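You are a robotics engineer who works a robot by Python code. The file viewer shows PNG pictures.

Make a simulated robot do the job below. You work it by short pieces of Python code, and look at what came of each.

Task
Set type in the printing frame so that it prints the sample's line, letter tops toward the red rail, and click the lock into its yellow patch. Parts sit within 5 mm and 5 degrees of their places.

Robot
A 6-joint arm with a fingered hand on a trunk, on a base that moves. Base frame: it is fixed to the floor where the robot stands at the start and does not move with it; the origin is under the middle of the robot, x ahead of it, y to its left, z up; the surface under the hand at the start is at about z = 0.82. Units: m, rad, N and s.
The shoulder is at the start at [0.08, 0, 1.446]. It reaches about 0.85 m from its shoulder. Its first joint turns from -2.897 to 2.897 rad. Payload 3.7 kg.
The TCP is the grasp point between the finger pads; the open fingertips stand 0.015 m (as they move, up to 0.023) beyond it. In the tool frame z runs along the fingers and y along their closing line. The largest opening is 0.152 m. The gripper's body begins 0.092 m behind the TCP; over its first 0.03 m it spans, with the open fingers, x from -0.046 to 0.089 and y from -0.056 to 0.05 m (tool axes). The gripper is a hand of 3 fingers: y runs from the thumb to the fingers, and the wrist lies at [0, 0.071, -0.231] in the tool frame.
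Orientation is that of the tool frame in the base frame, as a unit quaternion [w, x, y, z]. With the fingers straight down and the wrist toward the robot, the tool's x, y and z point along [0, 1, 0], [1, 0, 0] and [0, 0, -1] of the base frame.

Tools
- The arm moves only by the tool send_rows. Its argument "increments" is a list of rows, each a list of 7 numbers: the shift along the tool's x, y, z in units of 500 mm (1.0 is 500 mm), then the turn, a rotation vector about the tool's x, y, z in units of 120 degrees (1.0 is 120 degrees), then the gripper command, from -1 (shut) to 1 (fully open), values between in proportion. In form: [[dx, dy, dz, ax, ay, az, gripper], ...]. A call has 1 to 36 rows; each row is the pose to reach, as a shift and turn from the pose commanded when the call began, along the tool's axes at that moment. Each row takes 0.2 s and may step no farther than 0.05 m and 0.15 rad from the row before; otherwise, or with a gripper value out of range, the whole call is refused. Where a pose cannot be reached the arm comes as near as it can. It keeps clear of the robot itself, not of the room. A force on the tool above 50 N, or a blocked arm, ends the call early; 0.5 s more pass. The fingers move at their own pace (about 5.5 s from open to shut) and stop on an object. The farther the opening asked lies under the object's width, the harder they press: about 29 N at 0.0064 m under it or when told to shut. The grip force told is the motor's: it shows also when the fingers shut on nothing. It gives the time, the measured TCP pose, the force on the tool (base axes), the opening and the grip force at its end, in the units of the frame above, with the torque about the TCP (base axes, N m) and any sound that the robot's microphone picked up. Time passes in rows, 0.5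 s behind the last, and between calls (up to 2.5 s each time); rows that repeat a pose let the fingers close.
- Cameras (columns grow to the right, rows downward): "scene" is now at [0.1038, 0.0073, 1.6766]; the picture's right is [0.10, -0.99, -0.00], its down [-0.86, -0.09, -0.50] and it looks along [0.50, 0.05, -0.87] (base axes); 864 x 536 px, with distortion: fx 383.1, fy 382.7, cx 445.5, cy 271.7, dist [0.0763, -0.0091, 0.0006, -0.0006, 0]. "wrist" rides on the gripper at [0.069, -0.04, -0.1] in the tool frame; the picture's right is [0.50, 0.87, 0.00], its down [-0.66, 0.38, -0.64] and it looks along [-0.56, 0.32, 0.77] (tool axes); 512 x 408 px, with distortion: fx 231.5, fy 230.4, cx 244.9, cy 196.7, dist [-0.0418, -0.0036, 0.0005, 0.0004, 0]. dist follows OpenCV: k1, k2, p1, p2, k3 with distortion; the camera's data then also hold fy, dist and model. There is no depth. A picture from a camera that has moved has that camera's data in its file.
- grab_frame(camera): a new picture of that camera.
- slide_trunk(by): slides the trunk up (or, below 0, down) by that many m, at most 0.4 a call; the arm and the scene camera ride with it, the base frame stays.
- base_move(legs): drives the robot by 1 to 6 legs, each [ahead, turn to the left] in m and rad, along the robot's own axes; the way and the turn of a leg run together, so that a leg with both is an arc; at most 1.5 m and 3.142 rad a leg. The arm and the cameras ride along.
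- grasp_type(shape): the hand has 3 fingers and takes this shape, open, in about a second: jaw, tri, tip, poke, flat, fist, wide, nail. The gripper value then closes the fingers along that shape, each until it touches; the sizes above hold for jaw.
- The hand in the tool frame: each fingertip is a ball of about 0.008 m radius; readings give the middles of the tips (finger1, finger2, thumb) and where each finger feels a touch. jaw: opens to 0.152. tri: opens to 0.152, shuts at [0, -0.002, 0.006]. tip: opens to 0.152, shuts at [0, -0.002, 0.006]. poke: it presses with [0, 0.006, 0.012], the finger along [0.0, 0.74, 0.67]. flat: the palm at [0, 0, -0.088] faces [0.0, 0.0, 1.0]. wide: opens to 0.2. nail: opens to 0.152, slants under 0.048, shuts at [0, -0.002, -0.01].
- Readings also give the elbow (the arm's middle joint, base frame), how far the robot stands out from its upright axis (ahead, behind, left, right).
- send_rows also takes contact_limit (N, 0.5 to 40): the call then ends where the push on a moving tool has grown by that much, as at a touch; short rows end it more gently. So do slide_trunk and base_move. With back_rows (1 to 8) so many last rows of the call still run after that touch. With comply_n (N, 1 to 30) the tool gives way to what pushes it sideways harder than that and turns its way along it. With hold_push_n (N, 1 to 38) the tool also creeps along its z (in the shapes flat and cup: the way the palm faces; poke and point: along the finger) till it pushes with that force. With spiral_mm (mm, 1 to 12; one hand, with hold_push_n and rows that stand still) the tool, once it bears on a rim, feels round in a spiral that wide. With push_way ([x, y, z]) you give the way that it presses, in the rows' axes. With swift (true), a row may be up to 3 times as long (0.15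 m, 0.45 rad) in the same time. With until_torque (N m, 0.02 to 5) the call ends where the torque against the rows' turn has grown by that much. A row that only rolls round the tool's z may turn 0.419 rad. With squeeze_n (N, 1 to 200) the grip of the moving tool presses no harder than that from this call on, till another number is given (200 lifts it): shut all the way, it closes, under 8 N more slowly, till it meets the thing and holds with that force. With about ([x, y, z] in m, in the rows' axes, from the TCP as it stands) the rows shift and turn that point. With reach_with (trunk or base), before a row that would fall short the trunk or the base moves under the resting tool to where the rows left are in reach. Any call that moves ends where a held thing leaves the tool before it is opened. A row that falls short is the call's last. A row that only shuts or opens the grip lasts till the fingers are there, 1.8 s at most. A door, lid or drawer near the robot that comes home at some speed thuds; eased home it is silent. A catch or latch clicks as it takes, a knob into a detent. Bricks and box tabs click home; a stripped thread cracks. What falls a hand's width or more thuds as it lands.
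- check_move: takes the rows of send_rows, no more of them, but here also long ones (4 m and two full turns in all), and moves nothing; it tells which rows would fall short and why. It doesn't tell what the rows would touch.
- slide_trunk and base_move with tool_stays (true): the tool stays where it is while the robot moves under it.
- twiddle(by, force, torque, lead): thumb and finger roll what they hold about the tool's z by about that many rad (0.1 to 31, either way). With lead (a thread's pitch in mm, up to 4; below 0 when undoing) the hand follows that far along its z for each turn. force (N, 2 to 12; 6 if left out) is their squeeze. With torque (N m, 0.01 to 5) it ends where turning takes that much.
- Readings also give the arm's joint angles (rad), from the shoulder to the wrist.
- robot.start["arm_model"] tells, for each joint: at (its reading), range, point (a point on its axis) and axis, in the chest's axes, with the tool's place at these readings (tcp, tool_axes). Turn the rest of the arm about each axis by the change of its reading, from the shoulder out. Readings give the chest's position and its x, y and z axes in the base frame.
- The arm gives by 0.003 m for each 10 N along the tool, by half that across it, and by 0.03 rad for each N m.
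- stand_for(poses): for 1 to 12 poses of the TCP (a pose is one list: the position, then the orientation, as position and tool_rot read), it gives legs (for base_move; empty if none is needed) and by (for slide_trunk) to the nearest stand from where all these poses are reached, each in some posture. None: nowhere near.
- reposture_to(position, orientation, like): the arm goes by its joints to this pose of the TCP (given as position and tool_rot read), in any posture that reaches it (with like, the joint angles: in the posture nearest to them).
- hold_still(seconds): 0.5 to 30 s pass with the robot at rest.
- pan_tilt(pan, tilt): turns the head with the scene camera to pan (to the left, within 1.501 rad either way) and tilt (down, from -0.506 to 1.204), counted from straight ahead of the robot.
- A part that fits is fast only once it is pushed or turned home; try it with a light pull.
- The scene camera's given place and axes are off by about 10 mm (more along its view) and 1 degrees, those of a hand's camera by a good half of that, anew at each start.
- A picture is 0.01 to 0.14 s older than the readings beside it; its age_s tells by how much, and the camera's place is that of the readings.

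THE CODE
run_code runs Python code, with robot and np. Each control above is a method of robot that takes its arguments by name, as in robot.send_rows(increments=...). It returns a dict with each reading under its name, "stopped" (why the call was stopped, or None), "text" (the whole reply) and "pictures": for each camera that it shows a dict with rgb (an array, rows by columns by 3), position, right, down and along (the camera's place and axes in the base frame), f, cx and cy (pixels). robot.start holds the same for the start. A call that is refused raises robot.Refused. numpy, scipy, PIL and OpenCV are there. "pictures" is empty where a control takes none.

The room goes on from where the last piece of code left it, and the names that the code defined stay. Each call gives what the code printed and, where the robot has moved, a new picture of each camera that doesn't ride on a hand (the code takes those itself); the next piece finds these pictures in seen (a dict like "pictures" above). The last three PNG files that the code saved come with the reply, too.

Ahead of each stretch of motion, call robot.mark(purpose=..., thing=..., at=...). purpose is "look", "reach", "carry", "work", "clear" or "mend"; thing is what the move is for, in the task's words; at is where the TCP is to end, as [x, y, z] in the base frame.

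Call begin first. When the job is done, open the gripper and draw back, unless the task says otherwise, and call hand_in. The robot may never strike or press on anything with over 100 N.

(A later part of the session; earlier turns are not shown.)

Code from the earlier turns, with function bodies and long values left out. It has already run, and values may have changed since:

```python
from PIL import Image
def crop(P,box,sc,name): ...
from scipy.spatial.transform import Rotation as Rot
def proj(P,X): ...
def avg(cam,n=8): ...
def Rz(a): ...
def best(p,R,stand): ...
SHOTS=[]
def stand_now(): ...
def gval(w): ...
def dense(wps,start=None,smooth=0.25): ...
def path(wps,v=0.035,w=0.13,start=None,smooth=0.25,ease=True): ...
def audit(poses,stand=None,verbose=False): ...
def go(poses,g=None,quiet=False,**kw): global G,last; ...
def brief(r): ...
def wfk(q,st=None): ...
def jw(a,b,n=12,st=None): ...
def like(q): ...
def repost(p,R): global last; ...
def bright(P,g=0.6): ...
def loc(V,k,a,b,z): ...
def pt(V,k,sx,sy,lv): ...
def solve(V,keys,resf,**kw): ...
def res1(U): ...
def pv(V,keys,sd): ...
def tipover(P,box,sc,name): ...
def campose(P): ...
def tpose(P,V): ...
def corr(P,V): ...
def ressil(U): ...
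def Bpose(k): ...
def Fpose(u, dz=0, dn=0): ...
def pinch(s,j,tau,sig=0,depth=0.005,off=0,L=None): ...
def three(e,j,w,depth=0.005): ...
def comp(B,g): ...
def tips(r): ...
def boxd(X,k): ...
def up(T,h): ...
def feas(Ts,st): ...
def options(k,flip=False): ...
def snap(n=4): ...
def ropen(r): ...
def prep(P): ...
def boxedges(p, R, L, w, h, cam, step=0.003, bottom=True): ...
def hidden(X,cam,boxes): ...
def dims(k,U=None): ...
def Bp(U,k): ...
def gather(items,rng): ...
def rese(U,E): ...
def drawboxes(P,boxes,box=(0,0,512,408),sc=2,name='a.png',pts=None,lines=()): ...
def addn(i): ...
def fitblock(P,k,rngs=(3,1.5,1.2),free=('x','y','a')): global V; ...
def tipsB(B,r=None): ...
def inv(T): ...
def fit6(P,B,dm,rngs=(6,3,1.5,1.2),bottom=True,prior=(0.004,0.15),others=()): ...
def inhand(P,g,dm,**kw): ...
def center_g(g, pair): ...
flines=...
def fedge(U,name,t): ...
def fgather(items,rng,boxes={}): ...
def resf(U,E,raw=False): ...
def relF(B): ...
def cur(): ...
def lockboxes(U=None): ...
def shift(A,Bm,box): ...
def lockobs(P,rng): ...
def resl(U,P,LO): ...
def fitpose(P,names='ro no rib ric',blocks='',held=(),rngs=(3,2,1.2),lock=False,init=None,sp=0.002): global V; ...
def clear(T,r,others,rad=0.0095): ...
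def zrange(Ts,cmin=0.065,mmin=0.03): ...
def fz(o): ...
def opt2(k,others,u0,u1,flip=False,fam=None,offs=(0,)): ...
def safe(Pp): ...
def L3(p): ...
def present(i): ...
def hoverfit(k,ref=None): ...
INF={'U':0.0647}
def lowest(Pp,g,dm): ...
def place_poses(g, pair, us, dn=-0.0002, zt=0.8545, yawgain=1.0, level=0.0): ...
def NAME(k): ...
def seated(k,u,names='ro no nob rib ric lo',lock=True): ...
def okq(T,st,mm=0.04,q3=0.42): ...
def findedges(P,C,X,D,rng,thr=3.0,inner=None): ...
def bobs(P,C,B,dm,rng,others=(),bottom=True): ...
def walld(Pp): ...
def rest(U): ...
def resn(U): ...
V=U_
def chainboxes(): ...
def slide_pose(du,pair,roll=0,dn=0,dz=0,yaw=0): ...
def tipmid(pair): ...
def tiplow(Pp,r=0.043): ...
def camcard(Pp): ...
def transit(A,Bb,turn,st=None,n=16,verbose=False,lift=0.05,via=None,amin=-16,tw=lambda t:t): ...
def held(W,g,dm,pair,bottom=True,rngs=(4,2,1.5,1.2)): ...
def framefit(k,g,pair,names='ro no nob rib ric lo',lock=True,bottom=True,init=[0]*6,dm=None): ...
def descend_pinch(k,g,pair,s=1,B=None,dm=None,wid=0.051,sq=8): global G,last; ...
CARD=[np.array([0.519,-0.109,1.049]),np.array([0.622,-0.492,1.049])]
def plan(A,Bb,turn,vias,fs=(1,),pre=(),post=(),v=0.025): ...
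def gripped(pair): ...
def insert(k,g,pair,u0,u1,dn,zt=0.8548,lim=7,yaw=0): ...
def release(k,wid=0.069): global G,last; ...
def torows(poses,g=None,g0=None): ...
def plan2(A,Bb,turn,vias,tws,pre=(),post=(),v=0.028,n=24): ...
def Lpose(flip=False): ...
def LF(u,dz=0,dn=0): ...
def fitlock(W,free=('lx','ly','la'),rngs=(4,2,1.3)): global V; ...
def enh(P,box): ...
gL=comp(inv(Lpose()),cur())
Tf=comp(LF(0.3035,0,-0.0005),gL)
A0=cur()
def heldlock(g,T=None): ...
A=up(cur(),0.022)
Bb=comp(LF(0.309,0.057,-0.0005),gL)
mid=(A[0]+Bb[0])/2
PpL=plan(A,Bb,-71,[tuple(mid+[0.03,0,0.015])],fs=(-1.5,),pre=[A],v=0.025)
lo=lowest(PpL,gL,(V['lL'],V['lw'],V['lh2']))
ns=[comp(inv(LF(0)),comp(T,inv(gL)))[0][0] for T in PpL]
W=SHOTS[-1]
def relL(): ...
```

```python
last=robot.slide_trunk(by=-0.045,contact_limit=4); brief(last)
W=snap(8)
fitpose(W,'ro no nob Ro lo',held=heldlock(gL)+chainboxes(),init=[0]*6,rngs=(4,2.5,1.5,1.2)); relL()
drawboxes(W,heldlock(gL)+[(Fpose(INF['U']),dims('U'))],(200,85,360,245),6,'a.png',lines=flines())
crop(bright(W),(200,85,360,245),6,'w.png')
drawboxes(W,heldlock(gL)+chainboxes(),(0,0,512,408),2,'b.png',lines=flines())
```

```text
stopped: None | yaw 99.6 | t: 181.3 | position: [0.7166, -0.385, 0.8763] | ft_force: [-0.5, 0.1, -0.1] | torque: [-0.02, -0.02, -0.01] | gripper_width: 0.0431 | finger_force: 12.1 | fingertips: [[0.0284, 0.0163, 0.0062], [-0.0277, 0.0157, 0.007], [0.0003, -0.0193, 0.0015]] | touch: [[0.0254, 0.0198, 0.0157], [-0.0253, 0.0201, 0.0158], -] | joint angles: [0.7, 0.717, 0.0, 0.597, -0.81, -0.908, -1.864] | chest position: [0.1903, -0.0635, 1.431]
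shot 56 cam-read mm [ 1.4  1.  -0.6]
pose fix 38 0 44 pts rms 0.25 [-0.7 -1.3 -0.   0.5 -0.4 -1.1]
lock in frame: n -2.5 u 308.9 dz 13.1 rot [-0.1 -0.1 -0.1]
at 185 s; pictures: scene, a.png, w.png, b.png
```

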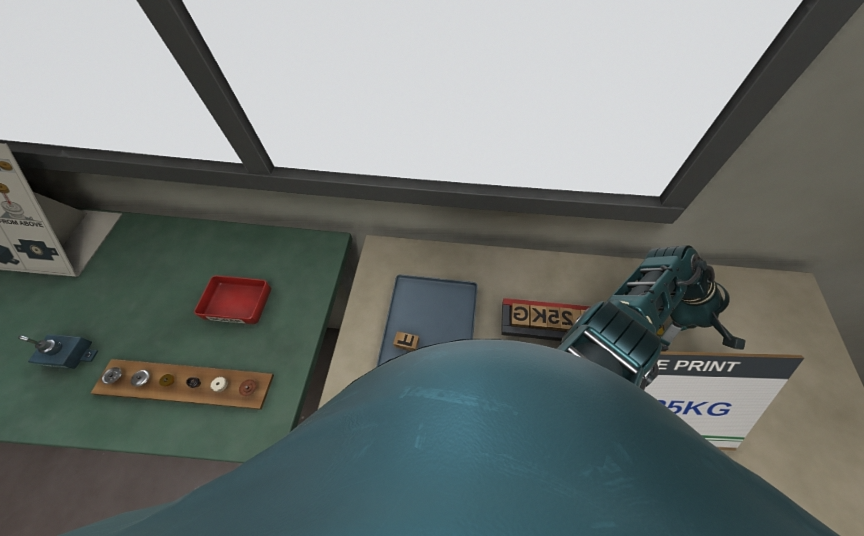

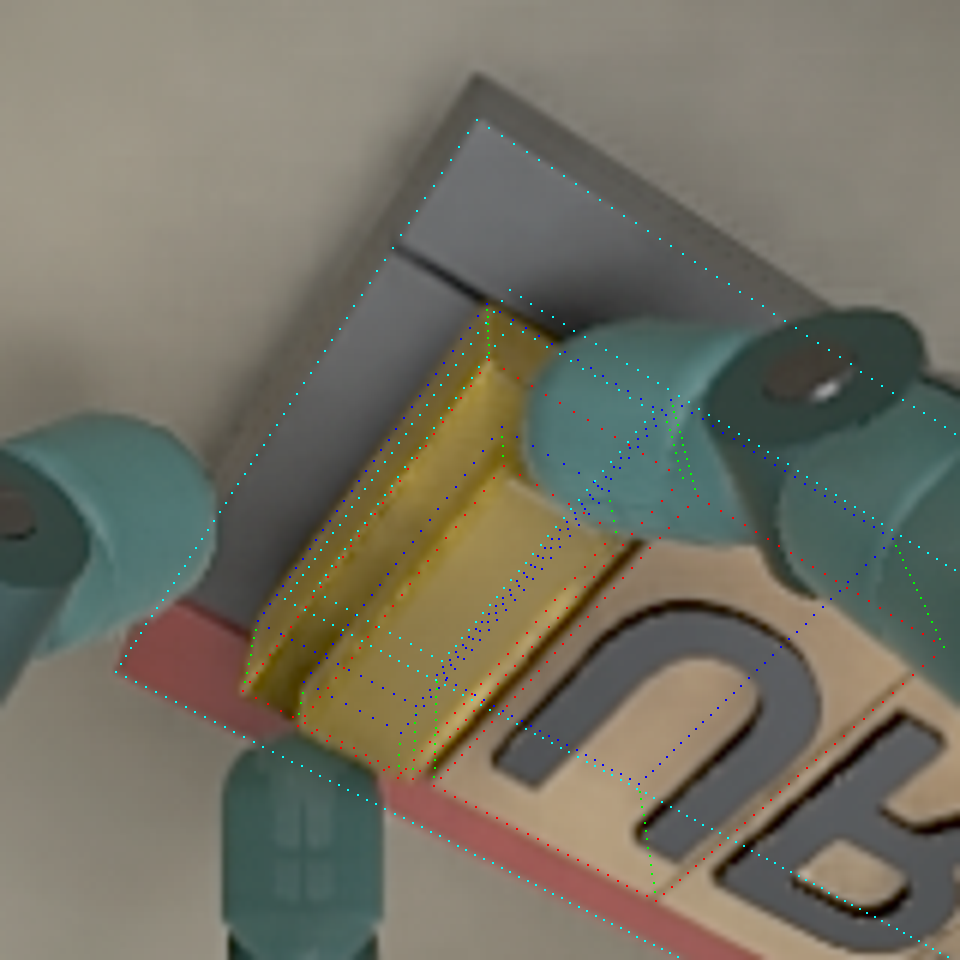

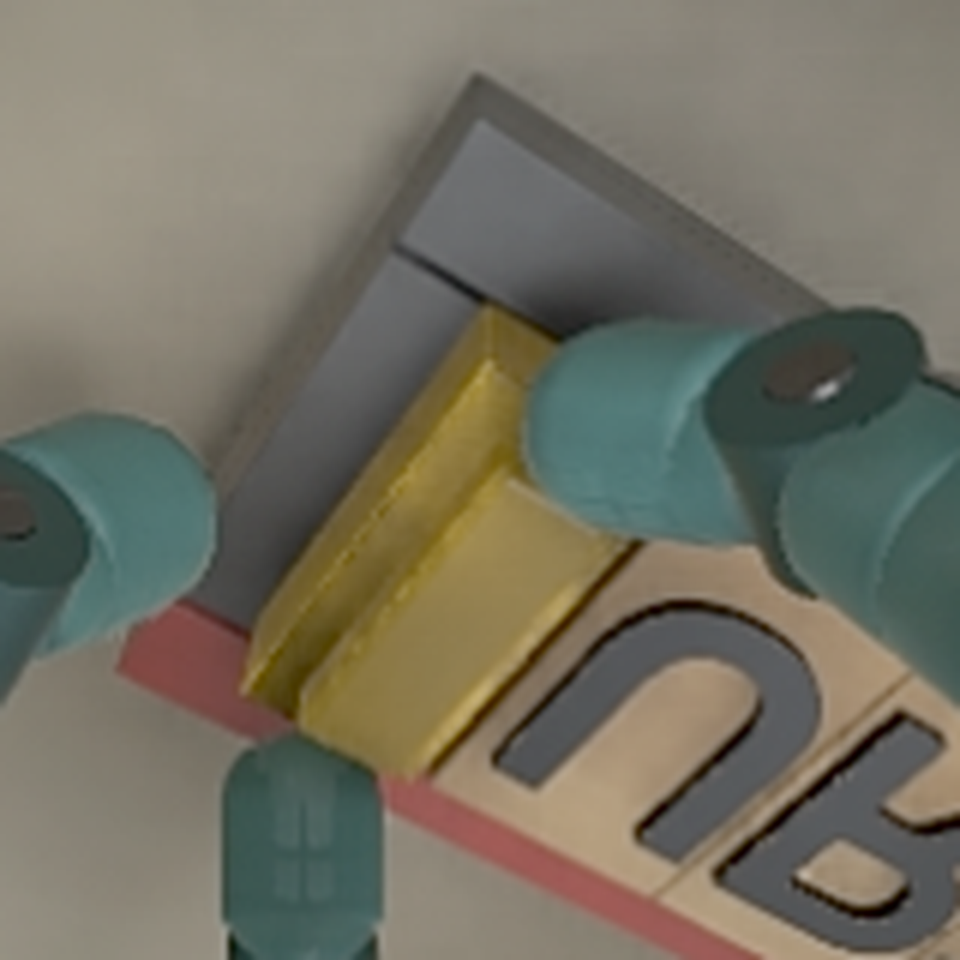

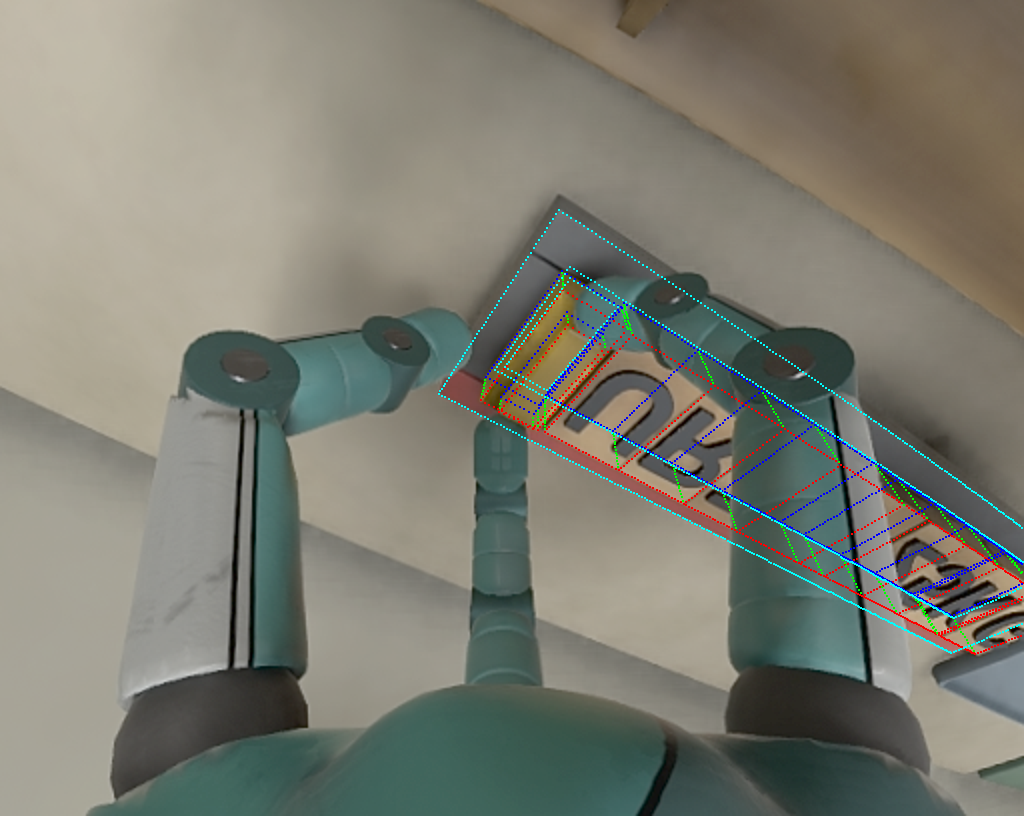

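```python
Pp=[comp(LF(u,dz,dn),gL) for u,dn,dz in [(0.3062,-0.0013,0.012),(0.3042,-0.0005,0.011),(0.3027,-0.0005,0.0103),(0.302,-0.0005,0.0092),(0.302,-0.0005,0.0082)]]
audit(Pp); safe(Pp); go(Pp,contact_limit=7)
W=snap(8)
fitpose(W,'ro no nob Ro',held=heldlock(gL)+chainboxes(),init=[V['n56_%d'%j] for j in range(6)],rngs=(4,2.5,1.5,1.2)); relL()
drawboxes(W,heldlock(gL)+[(Fpose(INF['U']),dims('U'))],(200,85,360,245),6,'a.png',lines=flines())
crop(bright(W),(200,85,360,245),6,'w.png')
```

```text
rows 5 margin 0.57 card 0.085 jump 0.01
stopped: None | yaw 99.6 | t: 189.0 | position: [0.7192, -0.3778, 0.8708] | ft_force: [-0.4, -0.1, 0.6] | torque: [-0.01, -0.01, -0.02] | gripper_width: 0.0431 | finger_force: 11.7 | fingertips: [[0.0284, 0.0163, 0.0062], [-0.0277, 0.0157, 0.007], [0.0003, -0.0193, 0.0015]] | touch: [[0.0248, 0.0199, 0.0158], [-0.0249, 0.0192, 0.0154], -] | joint angles: [0.686, 0.716, 0.0, 0.579, -0.824, -0.902, -1.834] | joints allow a turn about the tool's z of: [0.175, -0.698] | chest position: [0.1901, -0.0636, 1.431]
  err mm [ 2.4  1.3 -0.5] deg [-0.08 -0.06 -0.06]
shot 57 cam-read mm [-1.8  0.2  1.3]
pose fix 37 0 43 pts rms 0.26 [-2.1 -1.5  0.1  0.2  0.1 -0.7]
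lock in frame: n -0.1 u 302.3 dz 7.7 rot [-0.1 -0.  -0.1]
at 193 s; pictures: scene, a.png, w.png
```

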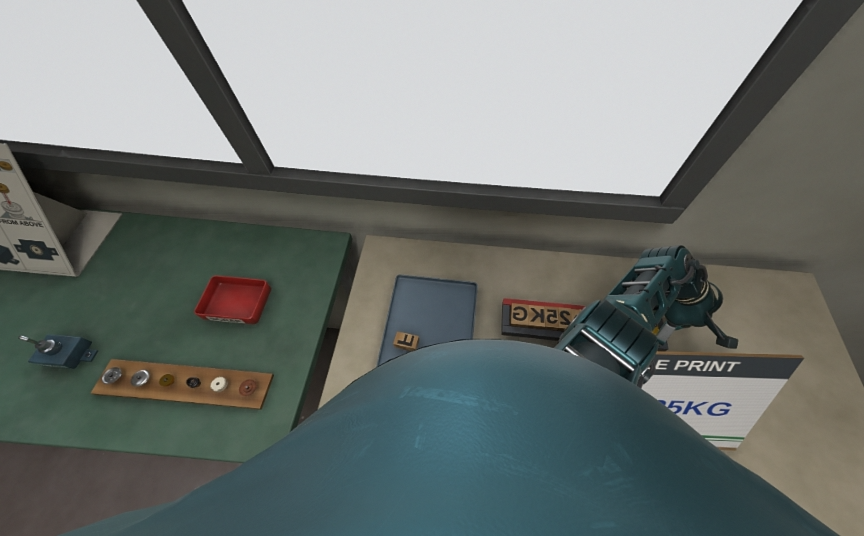

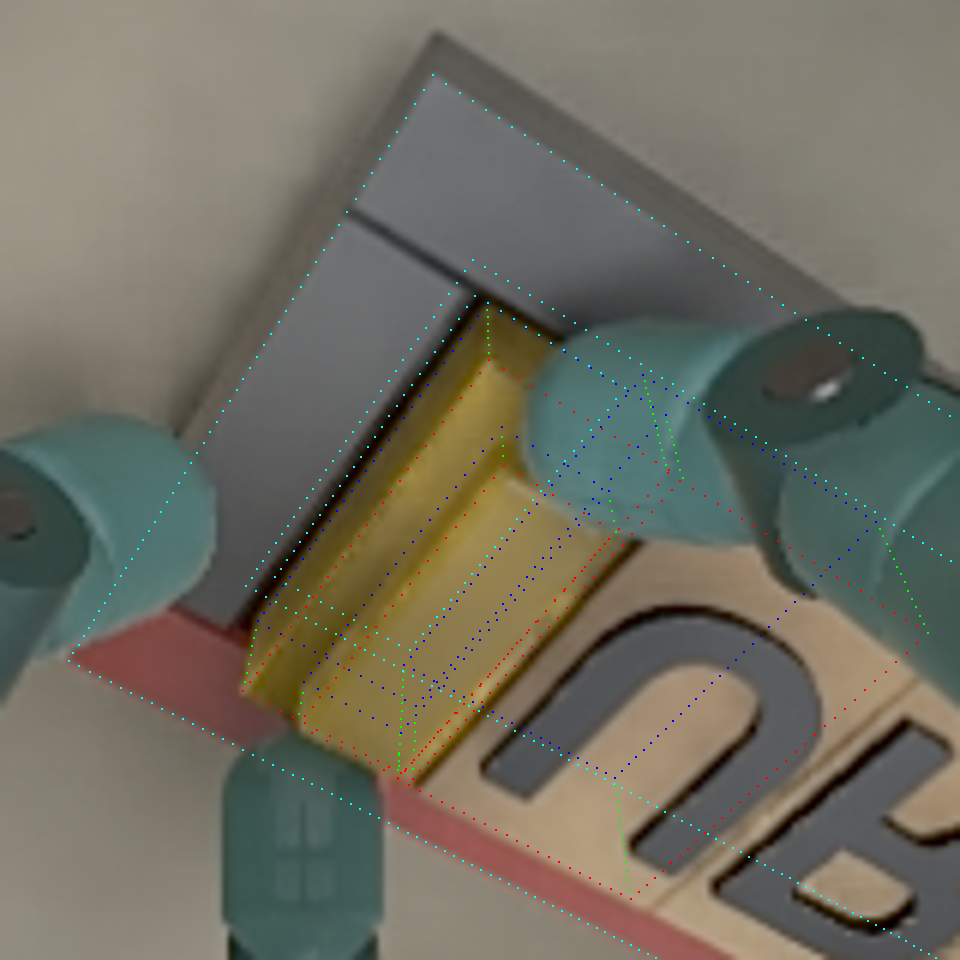

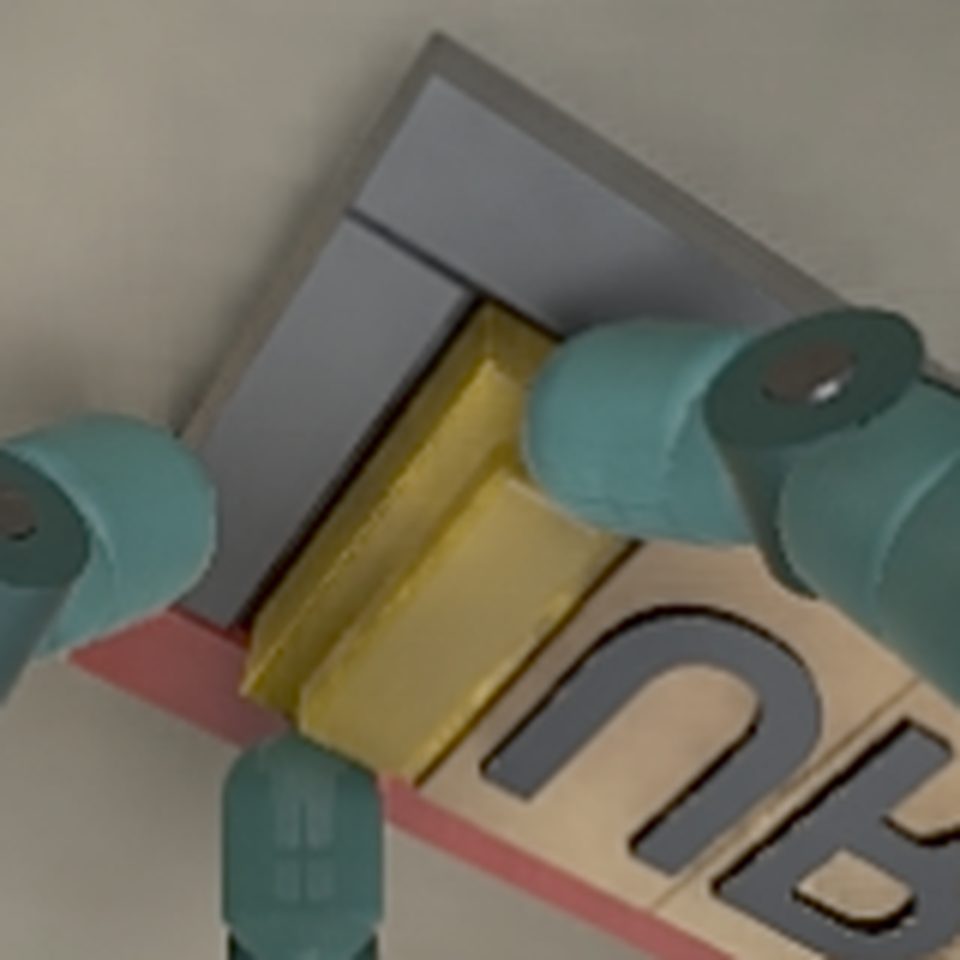

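```python
Pp=[comp(LF(u,dz,dn),gL) for u,dn,dz in [(0.3029,-0.0002,0.0045),(0.3033,-0.0003,0.002),(0.3033,-0.0003,0.0005),(0.3033,-0.0003,-0.001),(0.3033,-0.0003,-0.0022),(0.3033,-0.0003,-0.0033),(0.3033,-0.0003,-0.0042)]]
robot.mark(purpose='work',thing='lock',at=L3(comp(LF(0.3033,0,-0.0003),gL)[0]))
audit(Pp,verbose=True); safe(Pp); go(Pp,contact_limit=14)
W=snap(8)
fitpose(W,'ro no nob Ro',held=heldlock(gL)+chainboxes(),init=[V['n57_%d'%j] for j in range(6)],rngs=(4,2.5,1.5,1.2)); relL()
drawboxes(W,heldlock(gL),(200,85,360,245),6,'a.png',lines=flines())
crop(bright(W),(200,85,360,245),6,'w.png')
print(last['text'])
```

```text
0 [ 0.7172 -0.3799  0.8676] 100 [ 0.69  0.72  0.55 -0.83 -0.89 -1.82] 0.52 0.087
1 [ 0.7172 -0.3804  0.8651] 100 [ 0.69  0.73  0.52 -0.85 -0.87 -1.8 ] 0.48 0.087
2 [ 0.7172 -0.3804  0.8636] 100 [ 0.69  0.74  0.5  -0.86 -0.86 -1.78] 0.46 0.088
3 [ 0.7172 -0.3804  0.8621] 100 [ 0.69  0.75  0.47 -0.87 -0.85 -1.77] 0.44 0.088
4 [ 0.7172 -0.3804  0.8609] 100 [ 0.69  0.76  0.45 -0.88 -0.84 -1.75] 0.42 0.089
5 [ 0.7172 -0.3804  0.8598] 100 [ 0.69  0.76  0.43 -0.89 -0.83 -1.74] 0.4 0.09
6 [ 0.7172 -0.3804  0.8589] 100 [ 0.69  0.77  0.41 -0.89 -0.83 -1.73] 0.38 0.09
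rows 7 margin 0.38 card 0.087 jump 0.04
stopped: None | yaw 99.8 | t: 195.5 | position: [0.7181, -0.3808, 0.8658] | ft_force: [-3.6, -0.3, 10.1] | torque: [0.2, 0.14, 0.17] | gripper_width: 0.0436 | finger_force: 11.5 | fingertips: [[0.0284, 0.0163, 0.0062], [-0.0277, 0.0157, 0.007], [0.0003, -0.0193, 0.0015]] | touch: [[0.0248, 0.0193, 0.0162], [-0.025, 0.0196, 0.0159], -] | joint angles: [0.689, 0.787, 0.0, 0.398, -0.892, -0.827, -1.731] | joints allow a turn about the tool's z of: [0.0, -0.698] | chest position: [0.186, -0.0604, 1.4311] | heard: snap
  err mm [ 0.9 -0.4  6.9] deg [ 0.04 -0.05  0.05]
shot 58 cam-read mm [ 0.2  1.2 -1.6]
pose fix 34 0 40 pts rms 0.26 [-0.7 -0.1 -1.9 -1.   0.7  0.5]
lock in frame: n -0.2 u 303.9 dz 0.8 rot [-0.  -0.   0.1]
t: 195.5
position: [0.7181, -0.3808, 0.8658]
tool_rot: [0.006, -0.085, 0.995, -0.06]
ft_force: [-3.6, -0.3, 10.1]
torque: [0.2, 0.14, 0.17]
gripper_width: 0.0436
finger_force: 11.5
shape: jaw
fingertips: [[0.0284, 0.0163, 0.0062], [-0.0277, 0.0157, 0.007], [0.0003, -0.0193, 0.0015]]
touch: [[0.0248, 0.0193, 0.0162], [-0.025, 0.0196, 0.0159], -]
joint angles: [0.689, 0.787, 0.0, 0.398, -0.892, -0.827, -1.731]
elbow: [0.5049, -0.1752, 1.2159]
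joints allow a turn about the tool's z of: [0.0, -0.698]
trunk travel left (down, up): [-0.791, 0.049]
robot x, y, heading: [0.1909, -0.059, 0.193]
stands out: [0.527, 0.268, 0.304, 0.477]
chest position: [0.186, -0.0604, 1.4311]
chest axes: [[0.9818, 0.1901, 0.0015], [-0.1901, 0.9818, -0.0011], [-0.0017, 0.0008, 1.0]]
head pan, tilt: [0.103, 1.049]
heard: snap
at 199 s; pictures: scene, a.png, w.png
```

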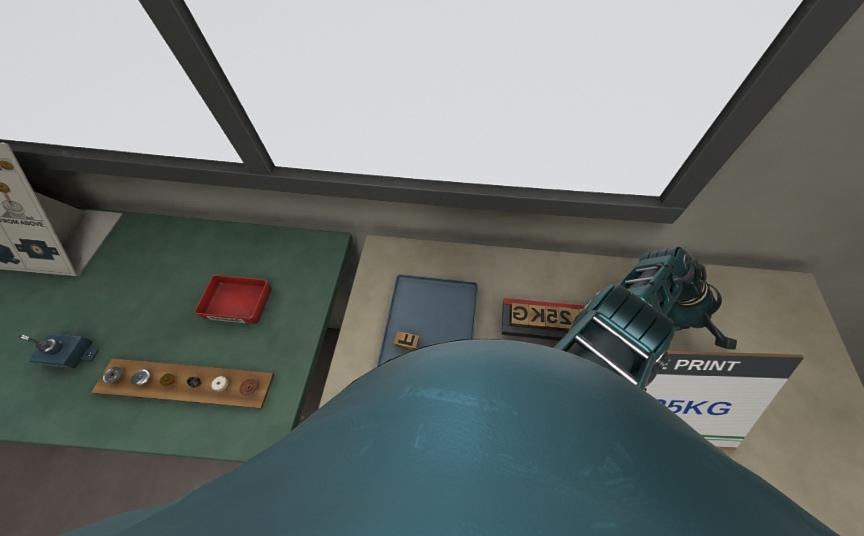

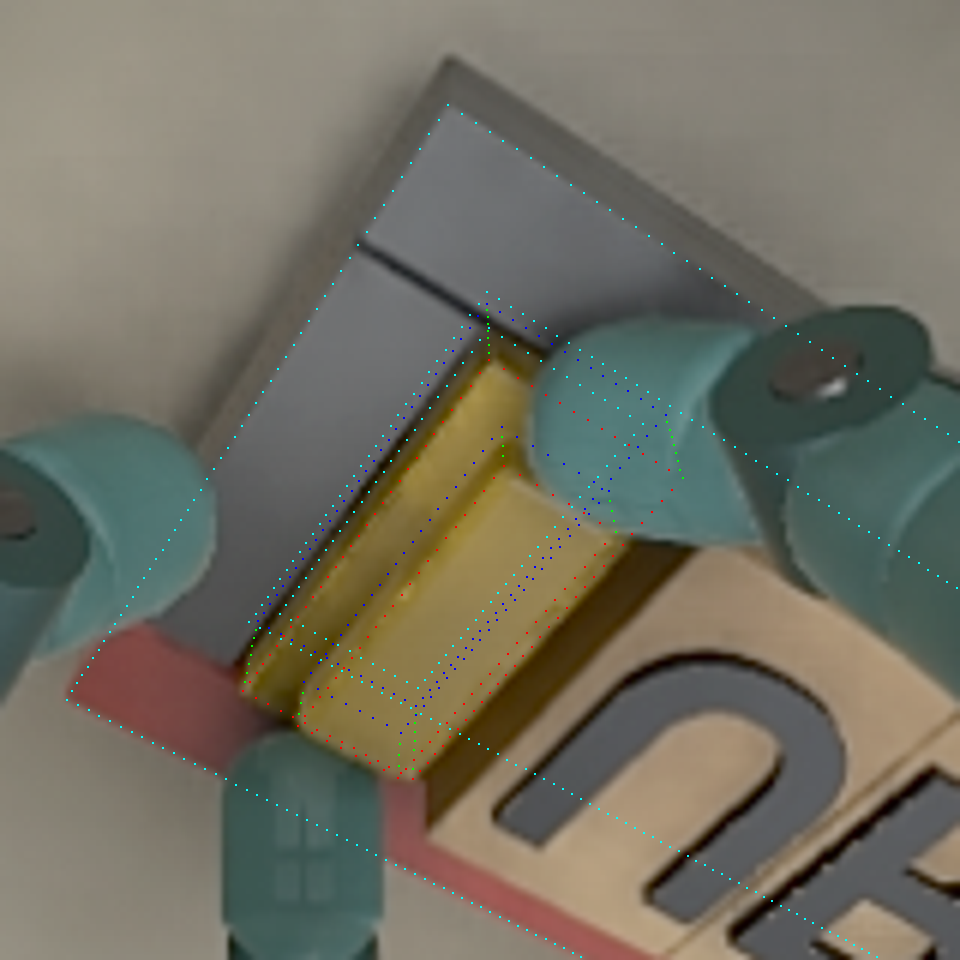

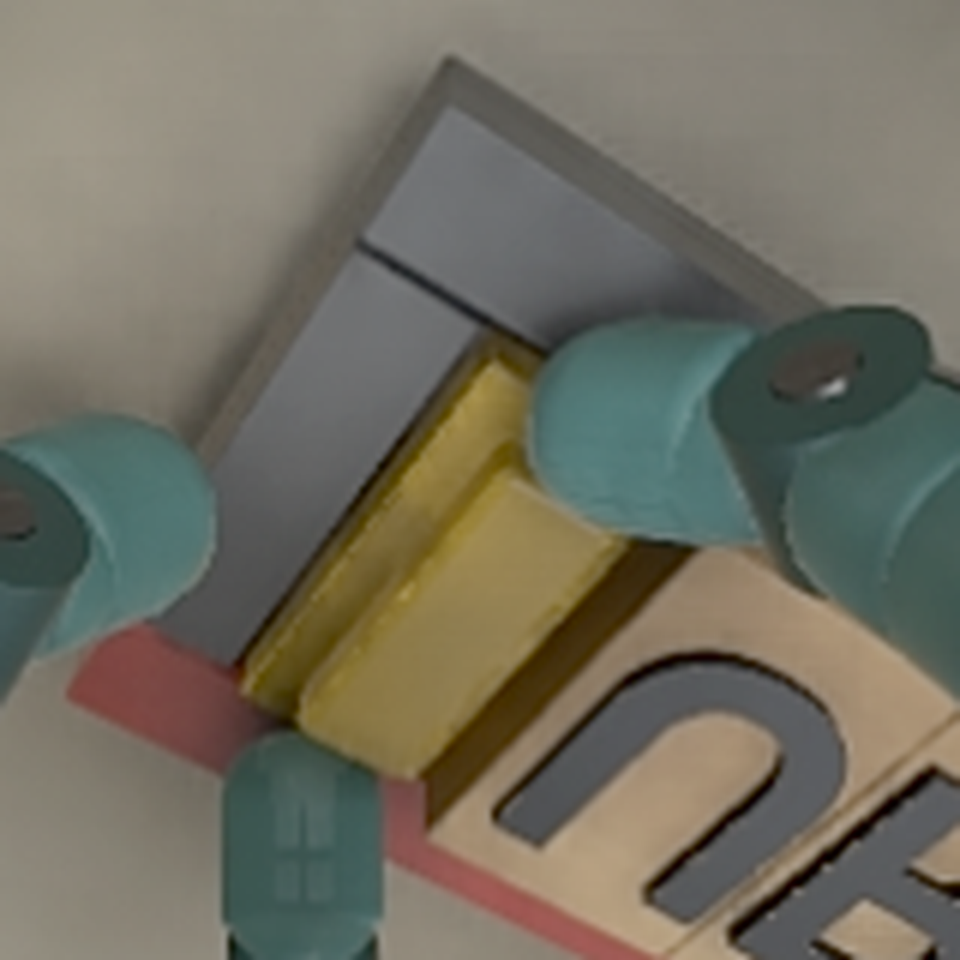

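```python
A0=cur(); robot.mark(purpose='work',thing='lock',at=L3(A0[0]+[0,0,0.0005]))
go([up(A0,h) for h in (0.003,0.0052,0.0062,0.0062,0.0062)])
W=snap(8)
fitpose(W,'ro no nob Ro',held=heldlock(gL)+chainboxes(),init=[V['n58_%d'%j] for j in range(6)],rngs=(4,2.5,1.5,1.2)); relL()
drawboxes(W,heldlock(gL),(200,85,360,245),6,'a.png',lines=flines())
```

```text
stopped: None | yaw 99.6 | t: 201.0 | position: [0.7179, -0.3807, 0.8661] | ft_force: [0.0, -1.7, -1.6] | mean force: [-0.11, -2.17, -1.7] | torque: [-0.08, -0.01, 0.08] | gripper_width: 0.0432 | finger_force: 11.9 | fingertips: [[0.0284, 0.0163, 0.0062], [-0.0277, 0.0157, 0.007], [0.0003, -0.0193, 0.0015]] | touch: [[0.0246, 0.0205, 0.0148], [-0.0255, 0.0205, 0.0155], -] | joint angles: [0.688, 0.742, 0.0, 0.497, -0.859, -0.862, -1.782] | joints allow a turn about the tool's z of: [0.0, -0.698] | chest position: [0.1899, -0.0645, 1.4305]
  err mm [ 0.5  0.2 -4. ] deg [-0.16 -0.18 -0.14]
shot 59 cam-read mm [ 1.8  1.7 -2. ]
pose fix 33 0 39 pts rms 0.24 [-0.8 -0.2 -1.6 -0.9  0.3  0.5]
lock in frame: n -0.5 u 303.8 dz 1.3 rot [-0.3 -0.1 -0. ]
at 205 s; pictures: scene, a.png
```

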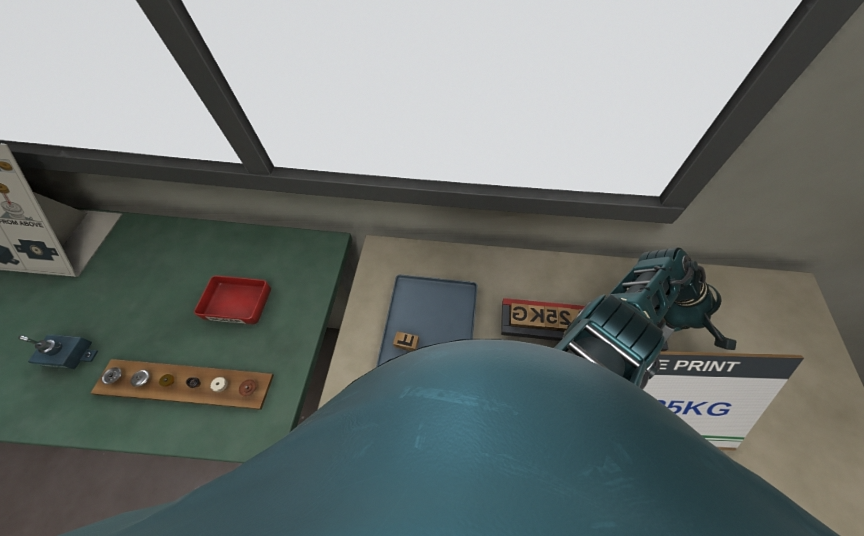

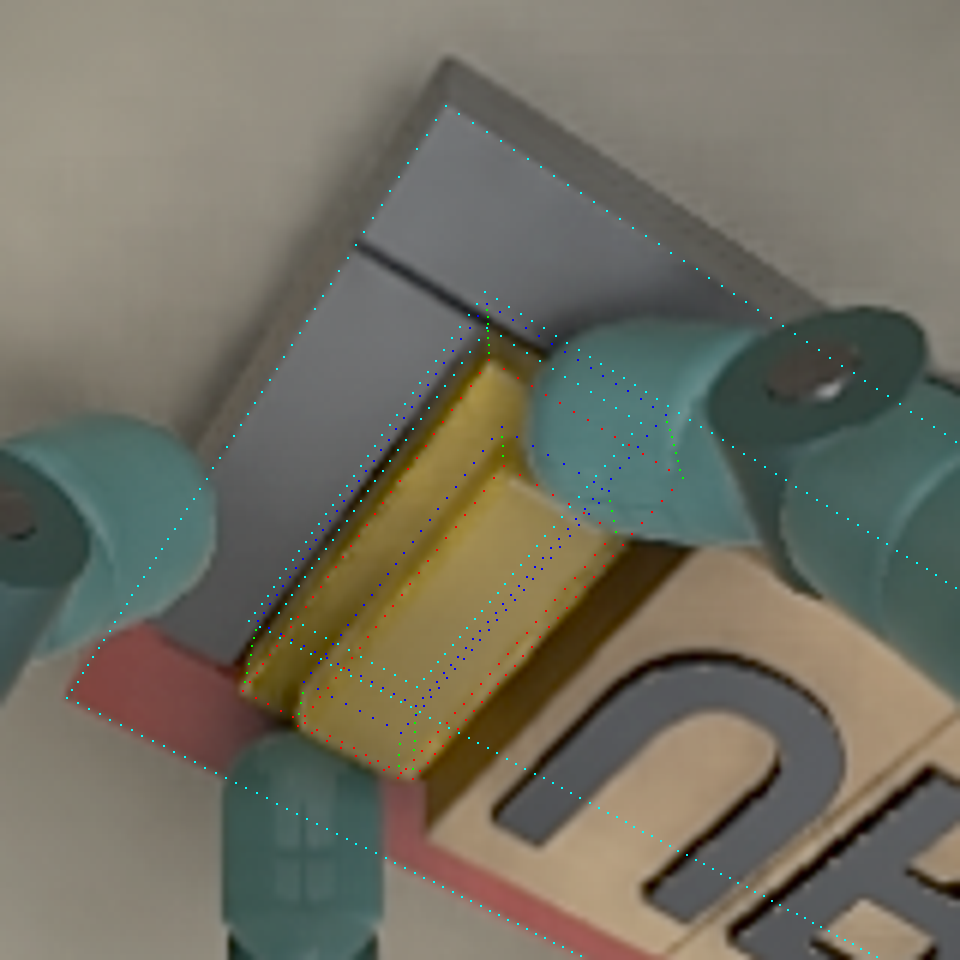

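```python
A0=cur(); st=stand_now(); print(st)
for z in (st[3],1.473):
    s=(*st[:3],z); dz=z-st[3]
    for end,turn in [((0.76,0.04,0.97),45),((0.75,0.05,0.98),30),((0.78,-0.33,0.98),0),((0.77,-0.36,0.99),0)]:
        A=up(A0,dz); A1=up(A0,max(dz+0.005,0.025)); E=(np.array(end),Rz(np.radians(turn))@A0[1])
        M=((A1[0]+E[0])/2+([0.035,-0.04,0.015] if turn else 0),Rz(np.radians(turn/2))@A0[1])
        Pp=path([A1,M,E],v=0.035,start=A); print(round(z,3),end,turn,end=' '); audit(Pp,s); print('   hand %.3f wall %.3f'%(camcard(Pp),walld(Pp)))
```

```text
(0.1899, -0.0645, np.float64(0.19125729880591513), 1.4305)
1.431 (0.76, 0.04, 0.97) 45 Traceback (most recent call last):
  File "code100", line 7, in <module>
    Pp=path([A1,M,E],v=0.035,start=A); print(round(z,3),end,turn,end=' '); audit(Pp,s); print('   hand %.3f wall %.3f'%(camcard(Pp),walld(Pp)))
                                                                           ~~~~~^^^^^^
  File "code11", line 42, in audit
    q,m=best(p,R,st)
        ~~~~^^^^^^^^
  File "code7", line 27, in best
    s=aik(p,R,stand)
  File "code7", line 16, in aik
    e=np.arccos(c); q3=e+A1+A2
                       ~^~~
ValueError: setting an array element with a sequence. The requested array has an inhomogeneous shape after 2 dimensions. The detected shape was (2, 3) + inhomogeneous part.
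at 205 s; pictures: none, as the robot has not moved
```

```python
import linecache
A1=np.arctan2(0.035,0.3413)
print(best(*cur(),stand_now()),last['joint angles'])
def backplans():
    T0=cur(); st=stand_now(); out={}
    for z in (st[3],1.473):
        s=(*st[:3],z); dz=z-st[3]
        for end,turn in [((0.76,0.04,0.97),45),((0.75,0.05,0.98),30),((0.78,0.05,0.96),35),((0.76,-0.33,0.98),0)]:
            Ta=up(T0,dz); Tb=up(T0,max(dz+0.005,0.025)); Te=(np.array(end),Rz(np.radians(turn))@T0[1])
            Tm=((Tb[0]+Te[0])/2+([0.035,-0.04,0.015] if turn else 0),Rz(np.radians(turn/2))@T0[1])
            Pp=path([Tb,Tm,Te],v=0.035,start=Ta); print(round(z,3),end,turn,end=' '); audit(Pp,s); print('   hand %.3f wall %.3f'%(camcard(Pp),walld(Pp))); out[(round(z,2),end)]=Pp
    return out
BP=backplans()
```

```text
(array([ 0.6886,  0.7263,  0.5299, -0.8504, -0.8722, -1.7956]), np.float64(0.4949567484968723)) [0.688, 0.742, 0.0, 0.497, -0.859, -0.862, -1.782]
1.431 (0.76, 0.04, 0.97) 45 rows 15 margin 0.61 card 0.077 jump 0.19
   hand 0.044 wall 0.179
1.431 (0.75, 0.05, 0.98) 30 rows 15 margin 0.42 card 0.079 jump 0.18
   hand 0.043 wall 0.169
1.431 (0.78, 0.05, 0.96) 35 rows 15 margin 0.58 card 0.081 jump 0.16
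   hand 0.043 wall 0.147
1.431 (0.76, -0.33, 0.98) 0 rows 5 margin 0.68 card 0.085 jump 0.15
   hand 0.043 wall 0.174
1.473 (0.76, 0.04, 0.97) 45 rows 14 margin 0.66 card 0.112 jump 0.16
   hand 0.039 wall 0.179
1.473 (0.75, 0.05, 0.98) 30 rows 14 margin 0.53 card 0.115 jump 0.16
   hand 0.038 wall 0.169
1.473 (0.78, 0.05, 0.96) 35 rows 14 margin 0.64 card 0.118 jump 0.13
   hand 0.040 wall 0.147
1.473 (0.76, -0.33, 0.98) 0 rows 4 margin 0.62 card 0.129 jump 0.11
   hand 0.037 wall 0.174
at 205 s; pictures: none, as the robot has not moved
```

```python
PpB=BP[(1.43,(0.78,0.05,0.96))]
robot.mark(purpose='clear',thing='lock',at=L3(PpB[-1][0]))
rowsB=torows(PpB); safe(PpB)
last=robot.send_rows(increments=[[0,0,0,0,0,0,gval(0.068)]]*2); G=gval(0.068); brief(last)
tt=last.get('touch'); tp=np.array(last['fingertips'])
if tt is None and tp[0,0]-tp[1,0]>0.064:
    n=len(PpB); go(PpB,[G]*2+list(np.linspace(G,1,n-1)[1:]))
    W=snap(8); crop(bright(W),(0,0,512,408),2,'w.png')
    S=avg('scene',16); crop(S,(485,280,695,360),7,'s.png')
```

```text
stopped: None | yaw 99.5 | t: 206.9 | position: [0.7178, -0.3796, 0.8656] | ft_force: [0.5, -0.3, 0.6] | mean force: [-0.16, -1.0, -0.58] | torque: [-0.01, -0.02, 0.04] | gripper_width: 0.0668 | finger_force: 0.1 | fingertips: [[0.0369, 0.0207, 0.006], [-0.0373, 0.0211, 0.0056], [0.0005, -0.042, 0.0075]] | joint angles: [0.688, 0.742, 0.0, 0.504, -0.853, -0.869, -1.789] | joints allow a turn about the tool's z of: [0.0, -0.698] | chest position: [0.1897, -0.0641, 1.4306]
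stopped: None | yaw 135.2 | t: 210.6 | position: [0.7789, 0.0512, 0.9589] | ft_force: [-0.1, -1.4, 0.7] | torque: [0.01, -0.01, -0.04] | gripper_width: 0.1512 | finger_force: 0.0 | fingertips: [[0.0728, 0.0414, 0.0055], [-0.073, 0.0425, 0.0064], [0.0004, -0.0839, 0.0064]] | joint angles: [-0.175, 0.546, 0.0, 1.239, -0.747, -1.419, -2.016] | joints allow a turn about the tool's z of: [1.222, -0.873] | chest position: [0.1901, -0.0626, 1.4309]
  err mm [-1.1  1.2 -1.1] deg [-0.16 -0.13  0.48]
shot 60 cam-read mm [-0.7  0.9  0. ]
at 211 s; pictures: scene, w.png, s.png
```

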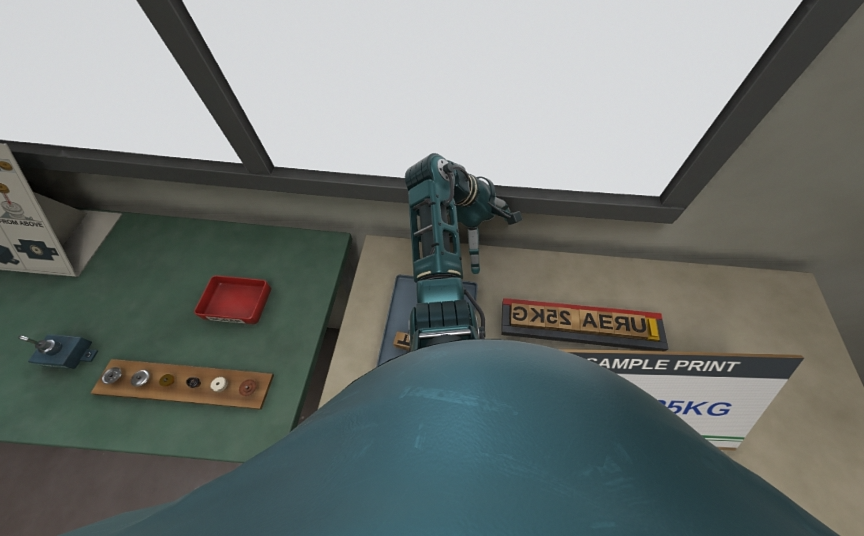

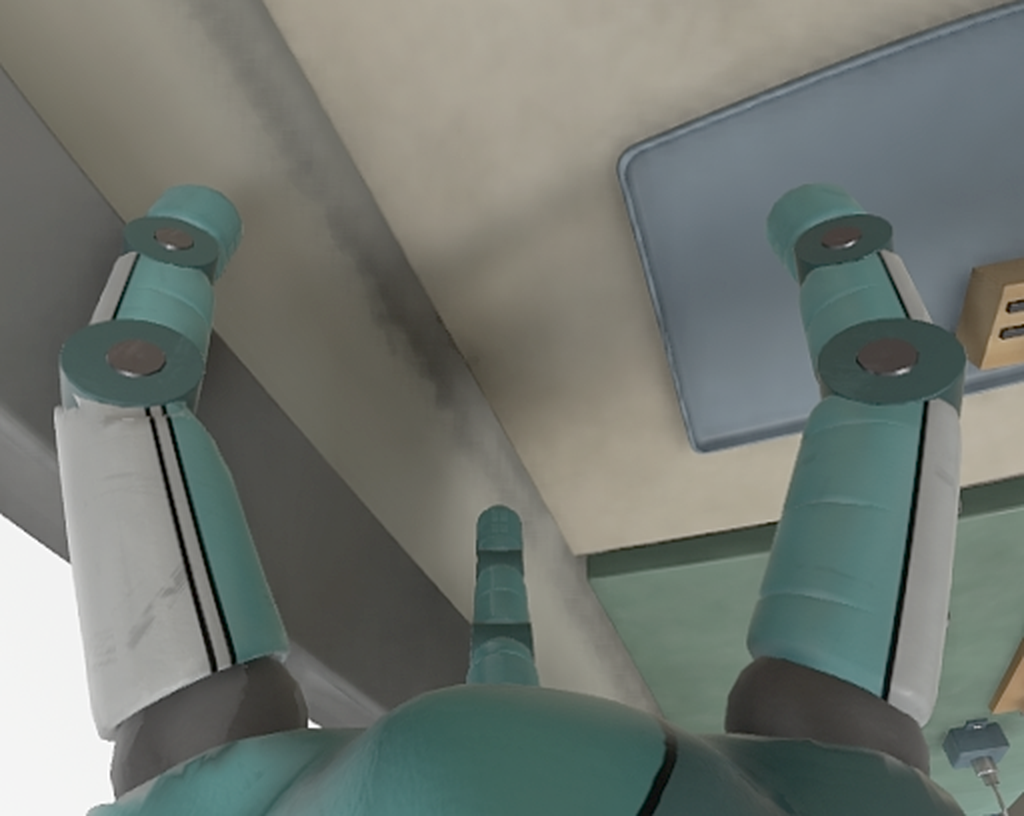

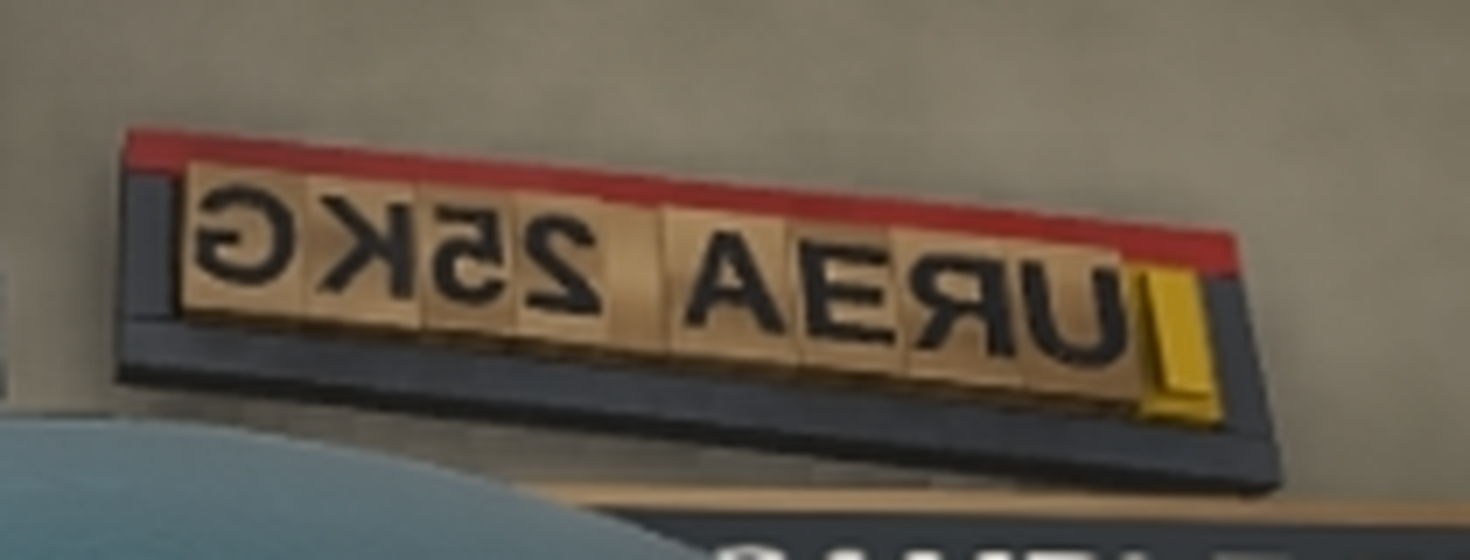

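```python
from PIL import ImageOps
ImageOps.mirror(Image.open('s.png')).save('m.png')
S0_=robot.start['pictures']['scene']; crop(S0_,(0,0,864,536),1.5,'s0.png')
print(np.round(proj(S,np.array(CARD)),1))
```

```text
[[529.1 353.4]
 [790.3 365. ]]
at 211 s; pictures: m.png, s0.png
```

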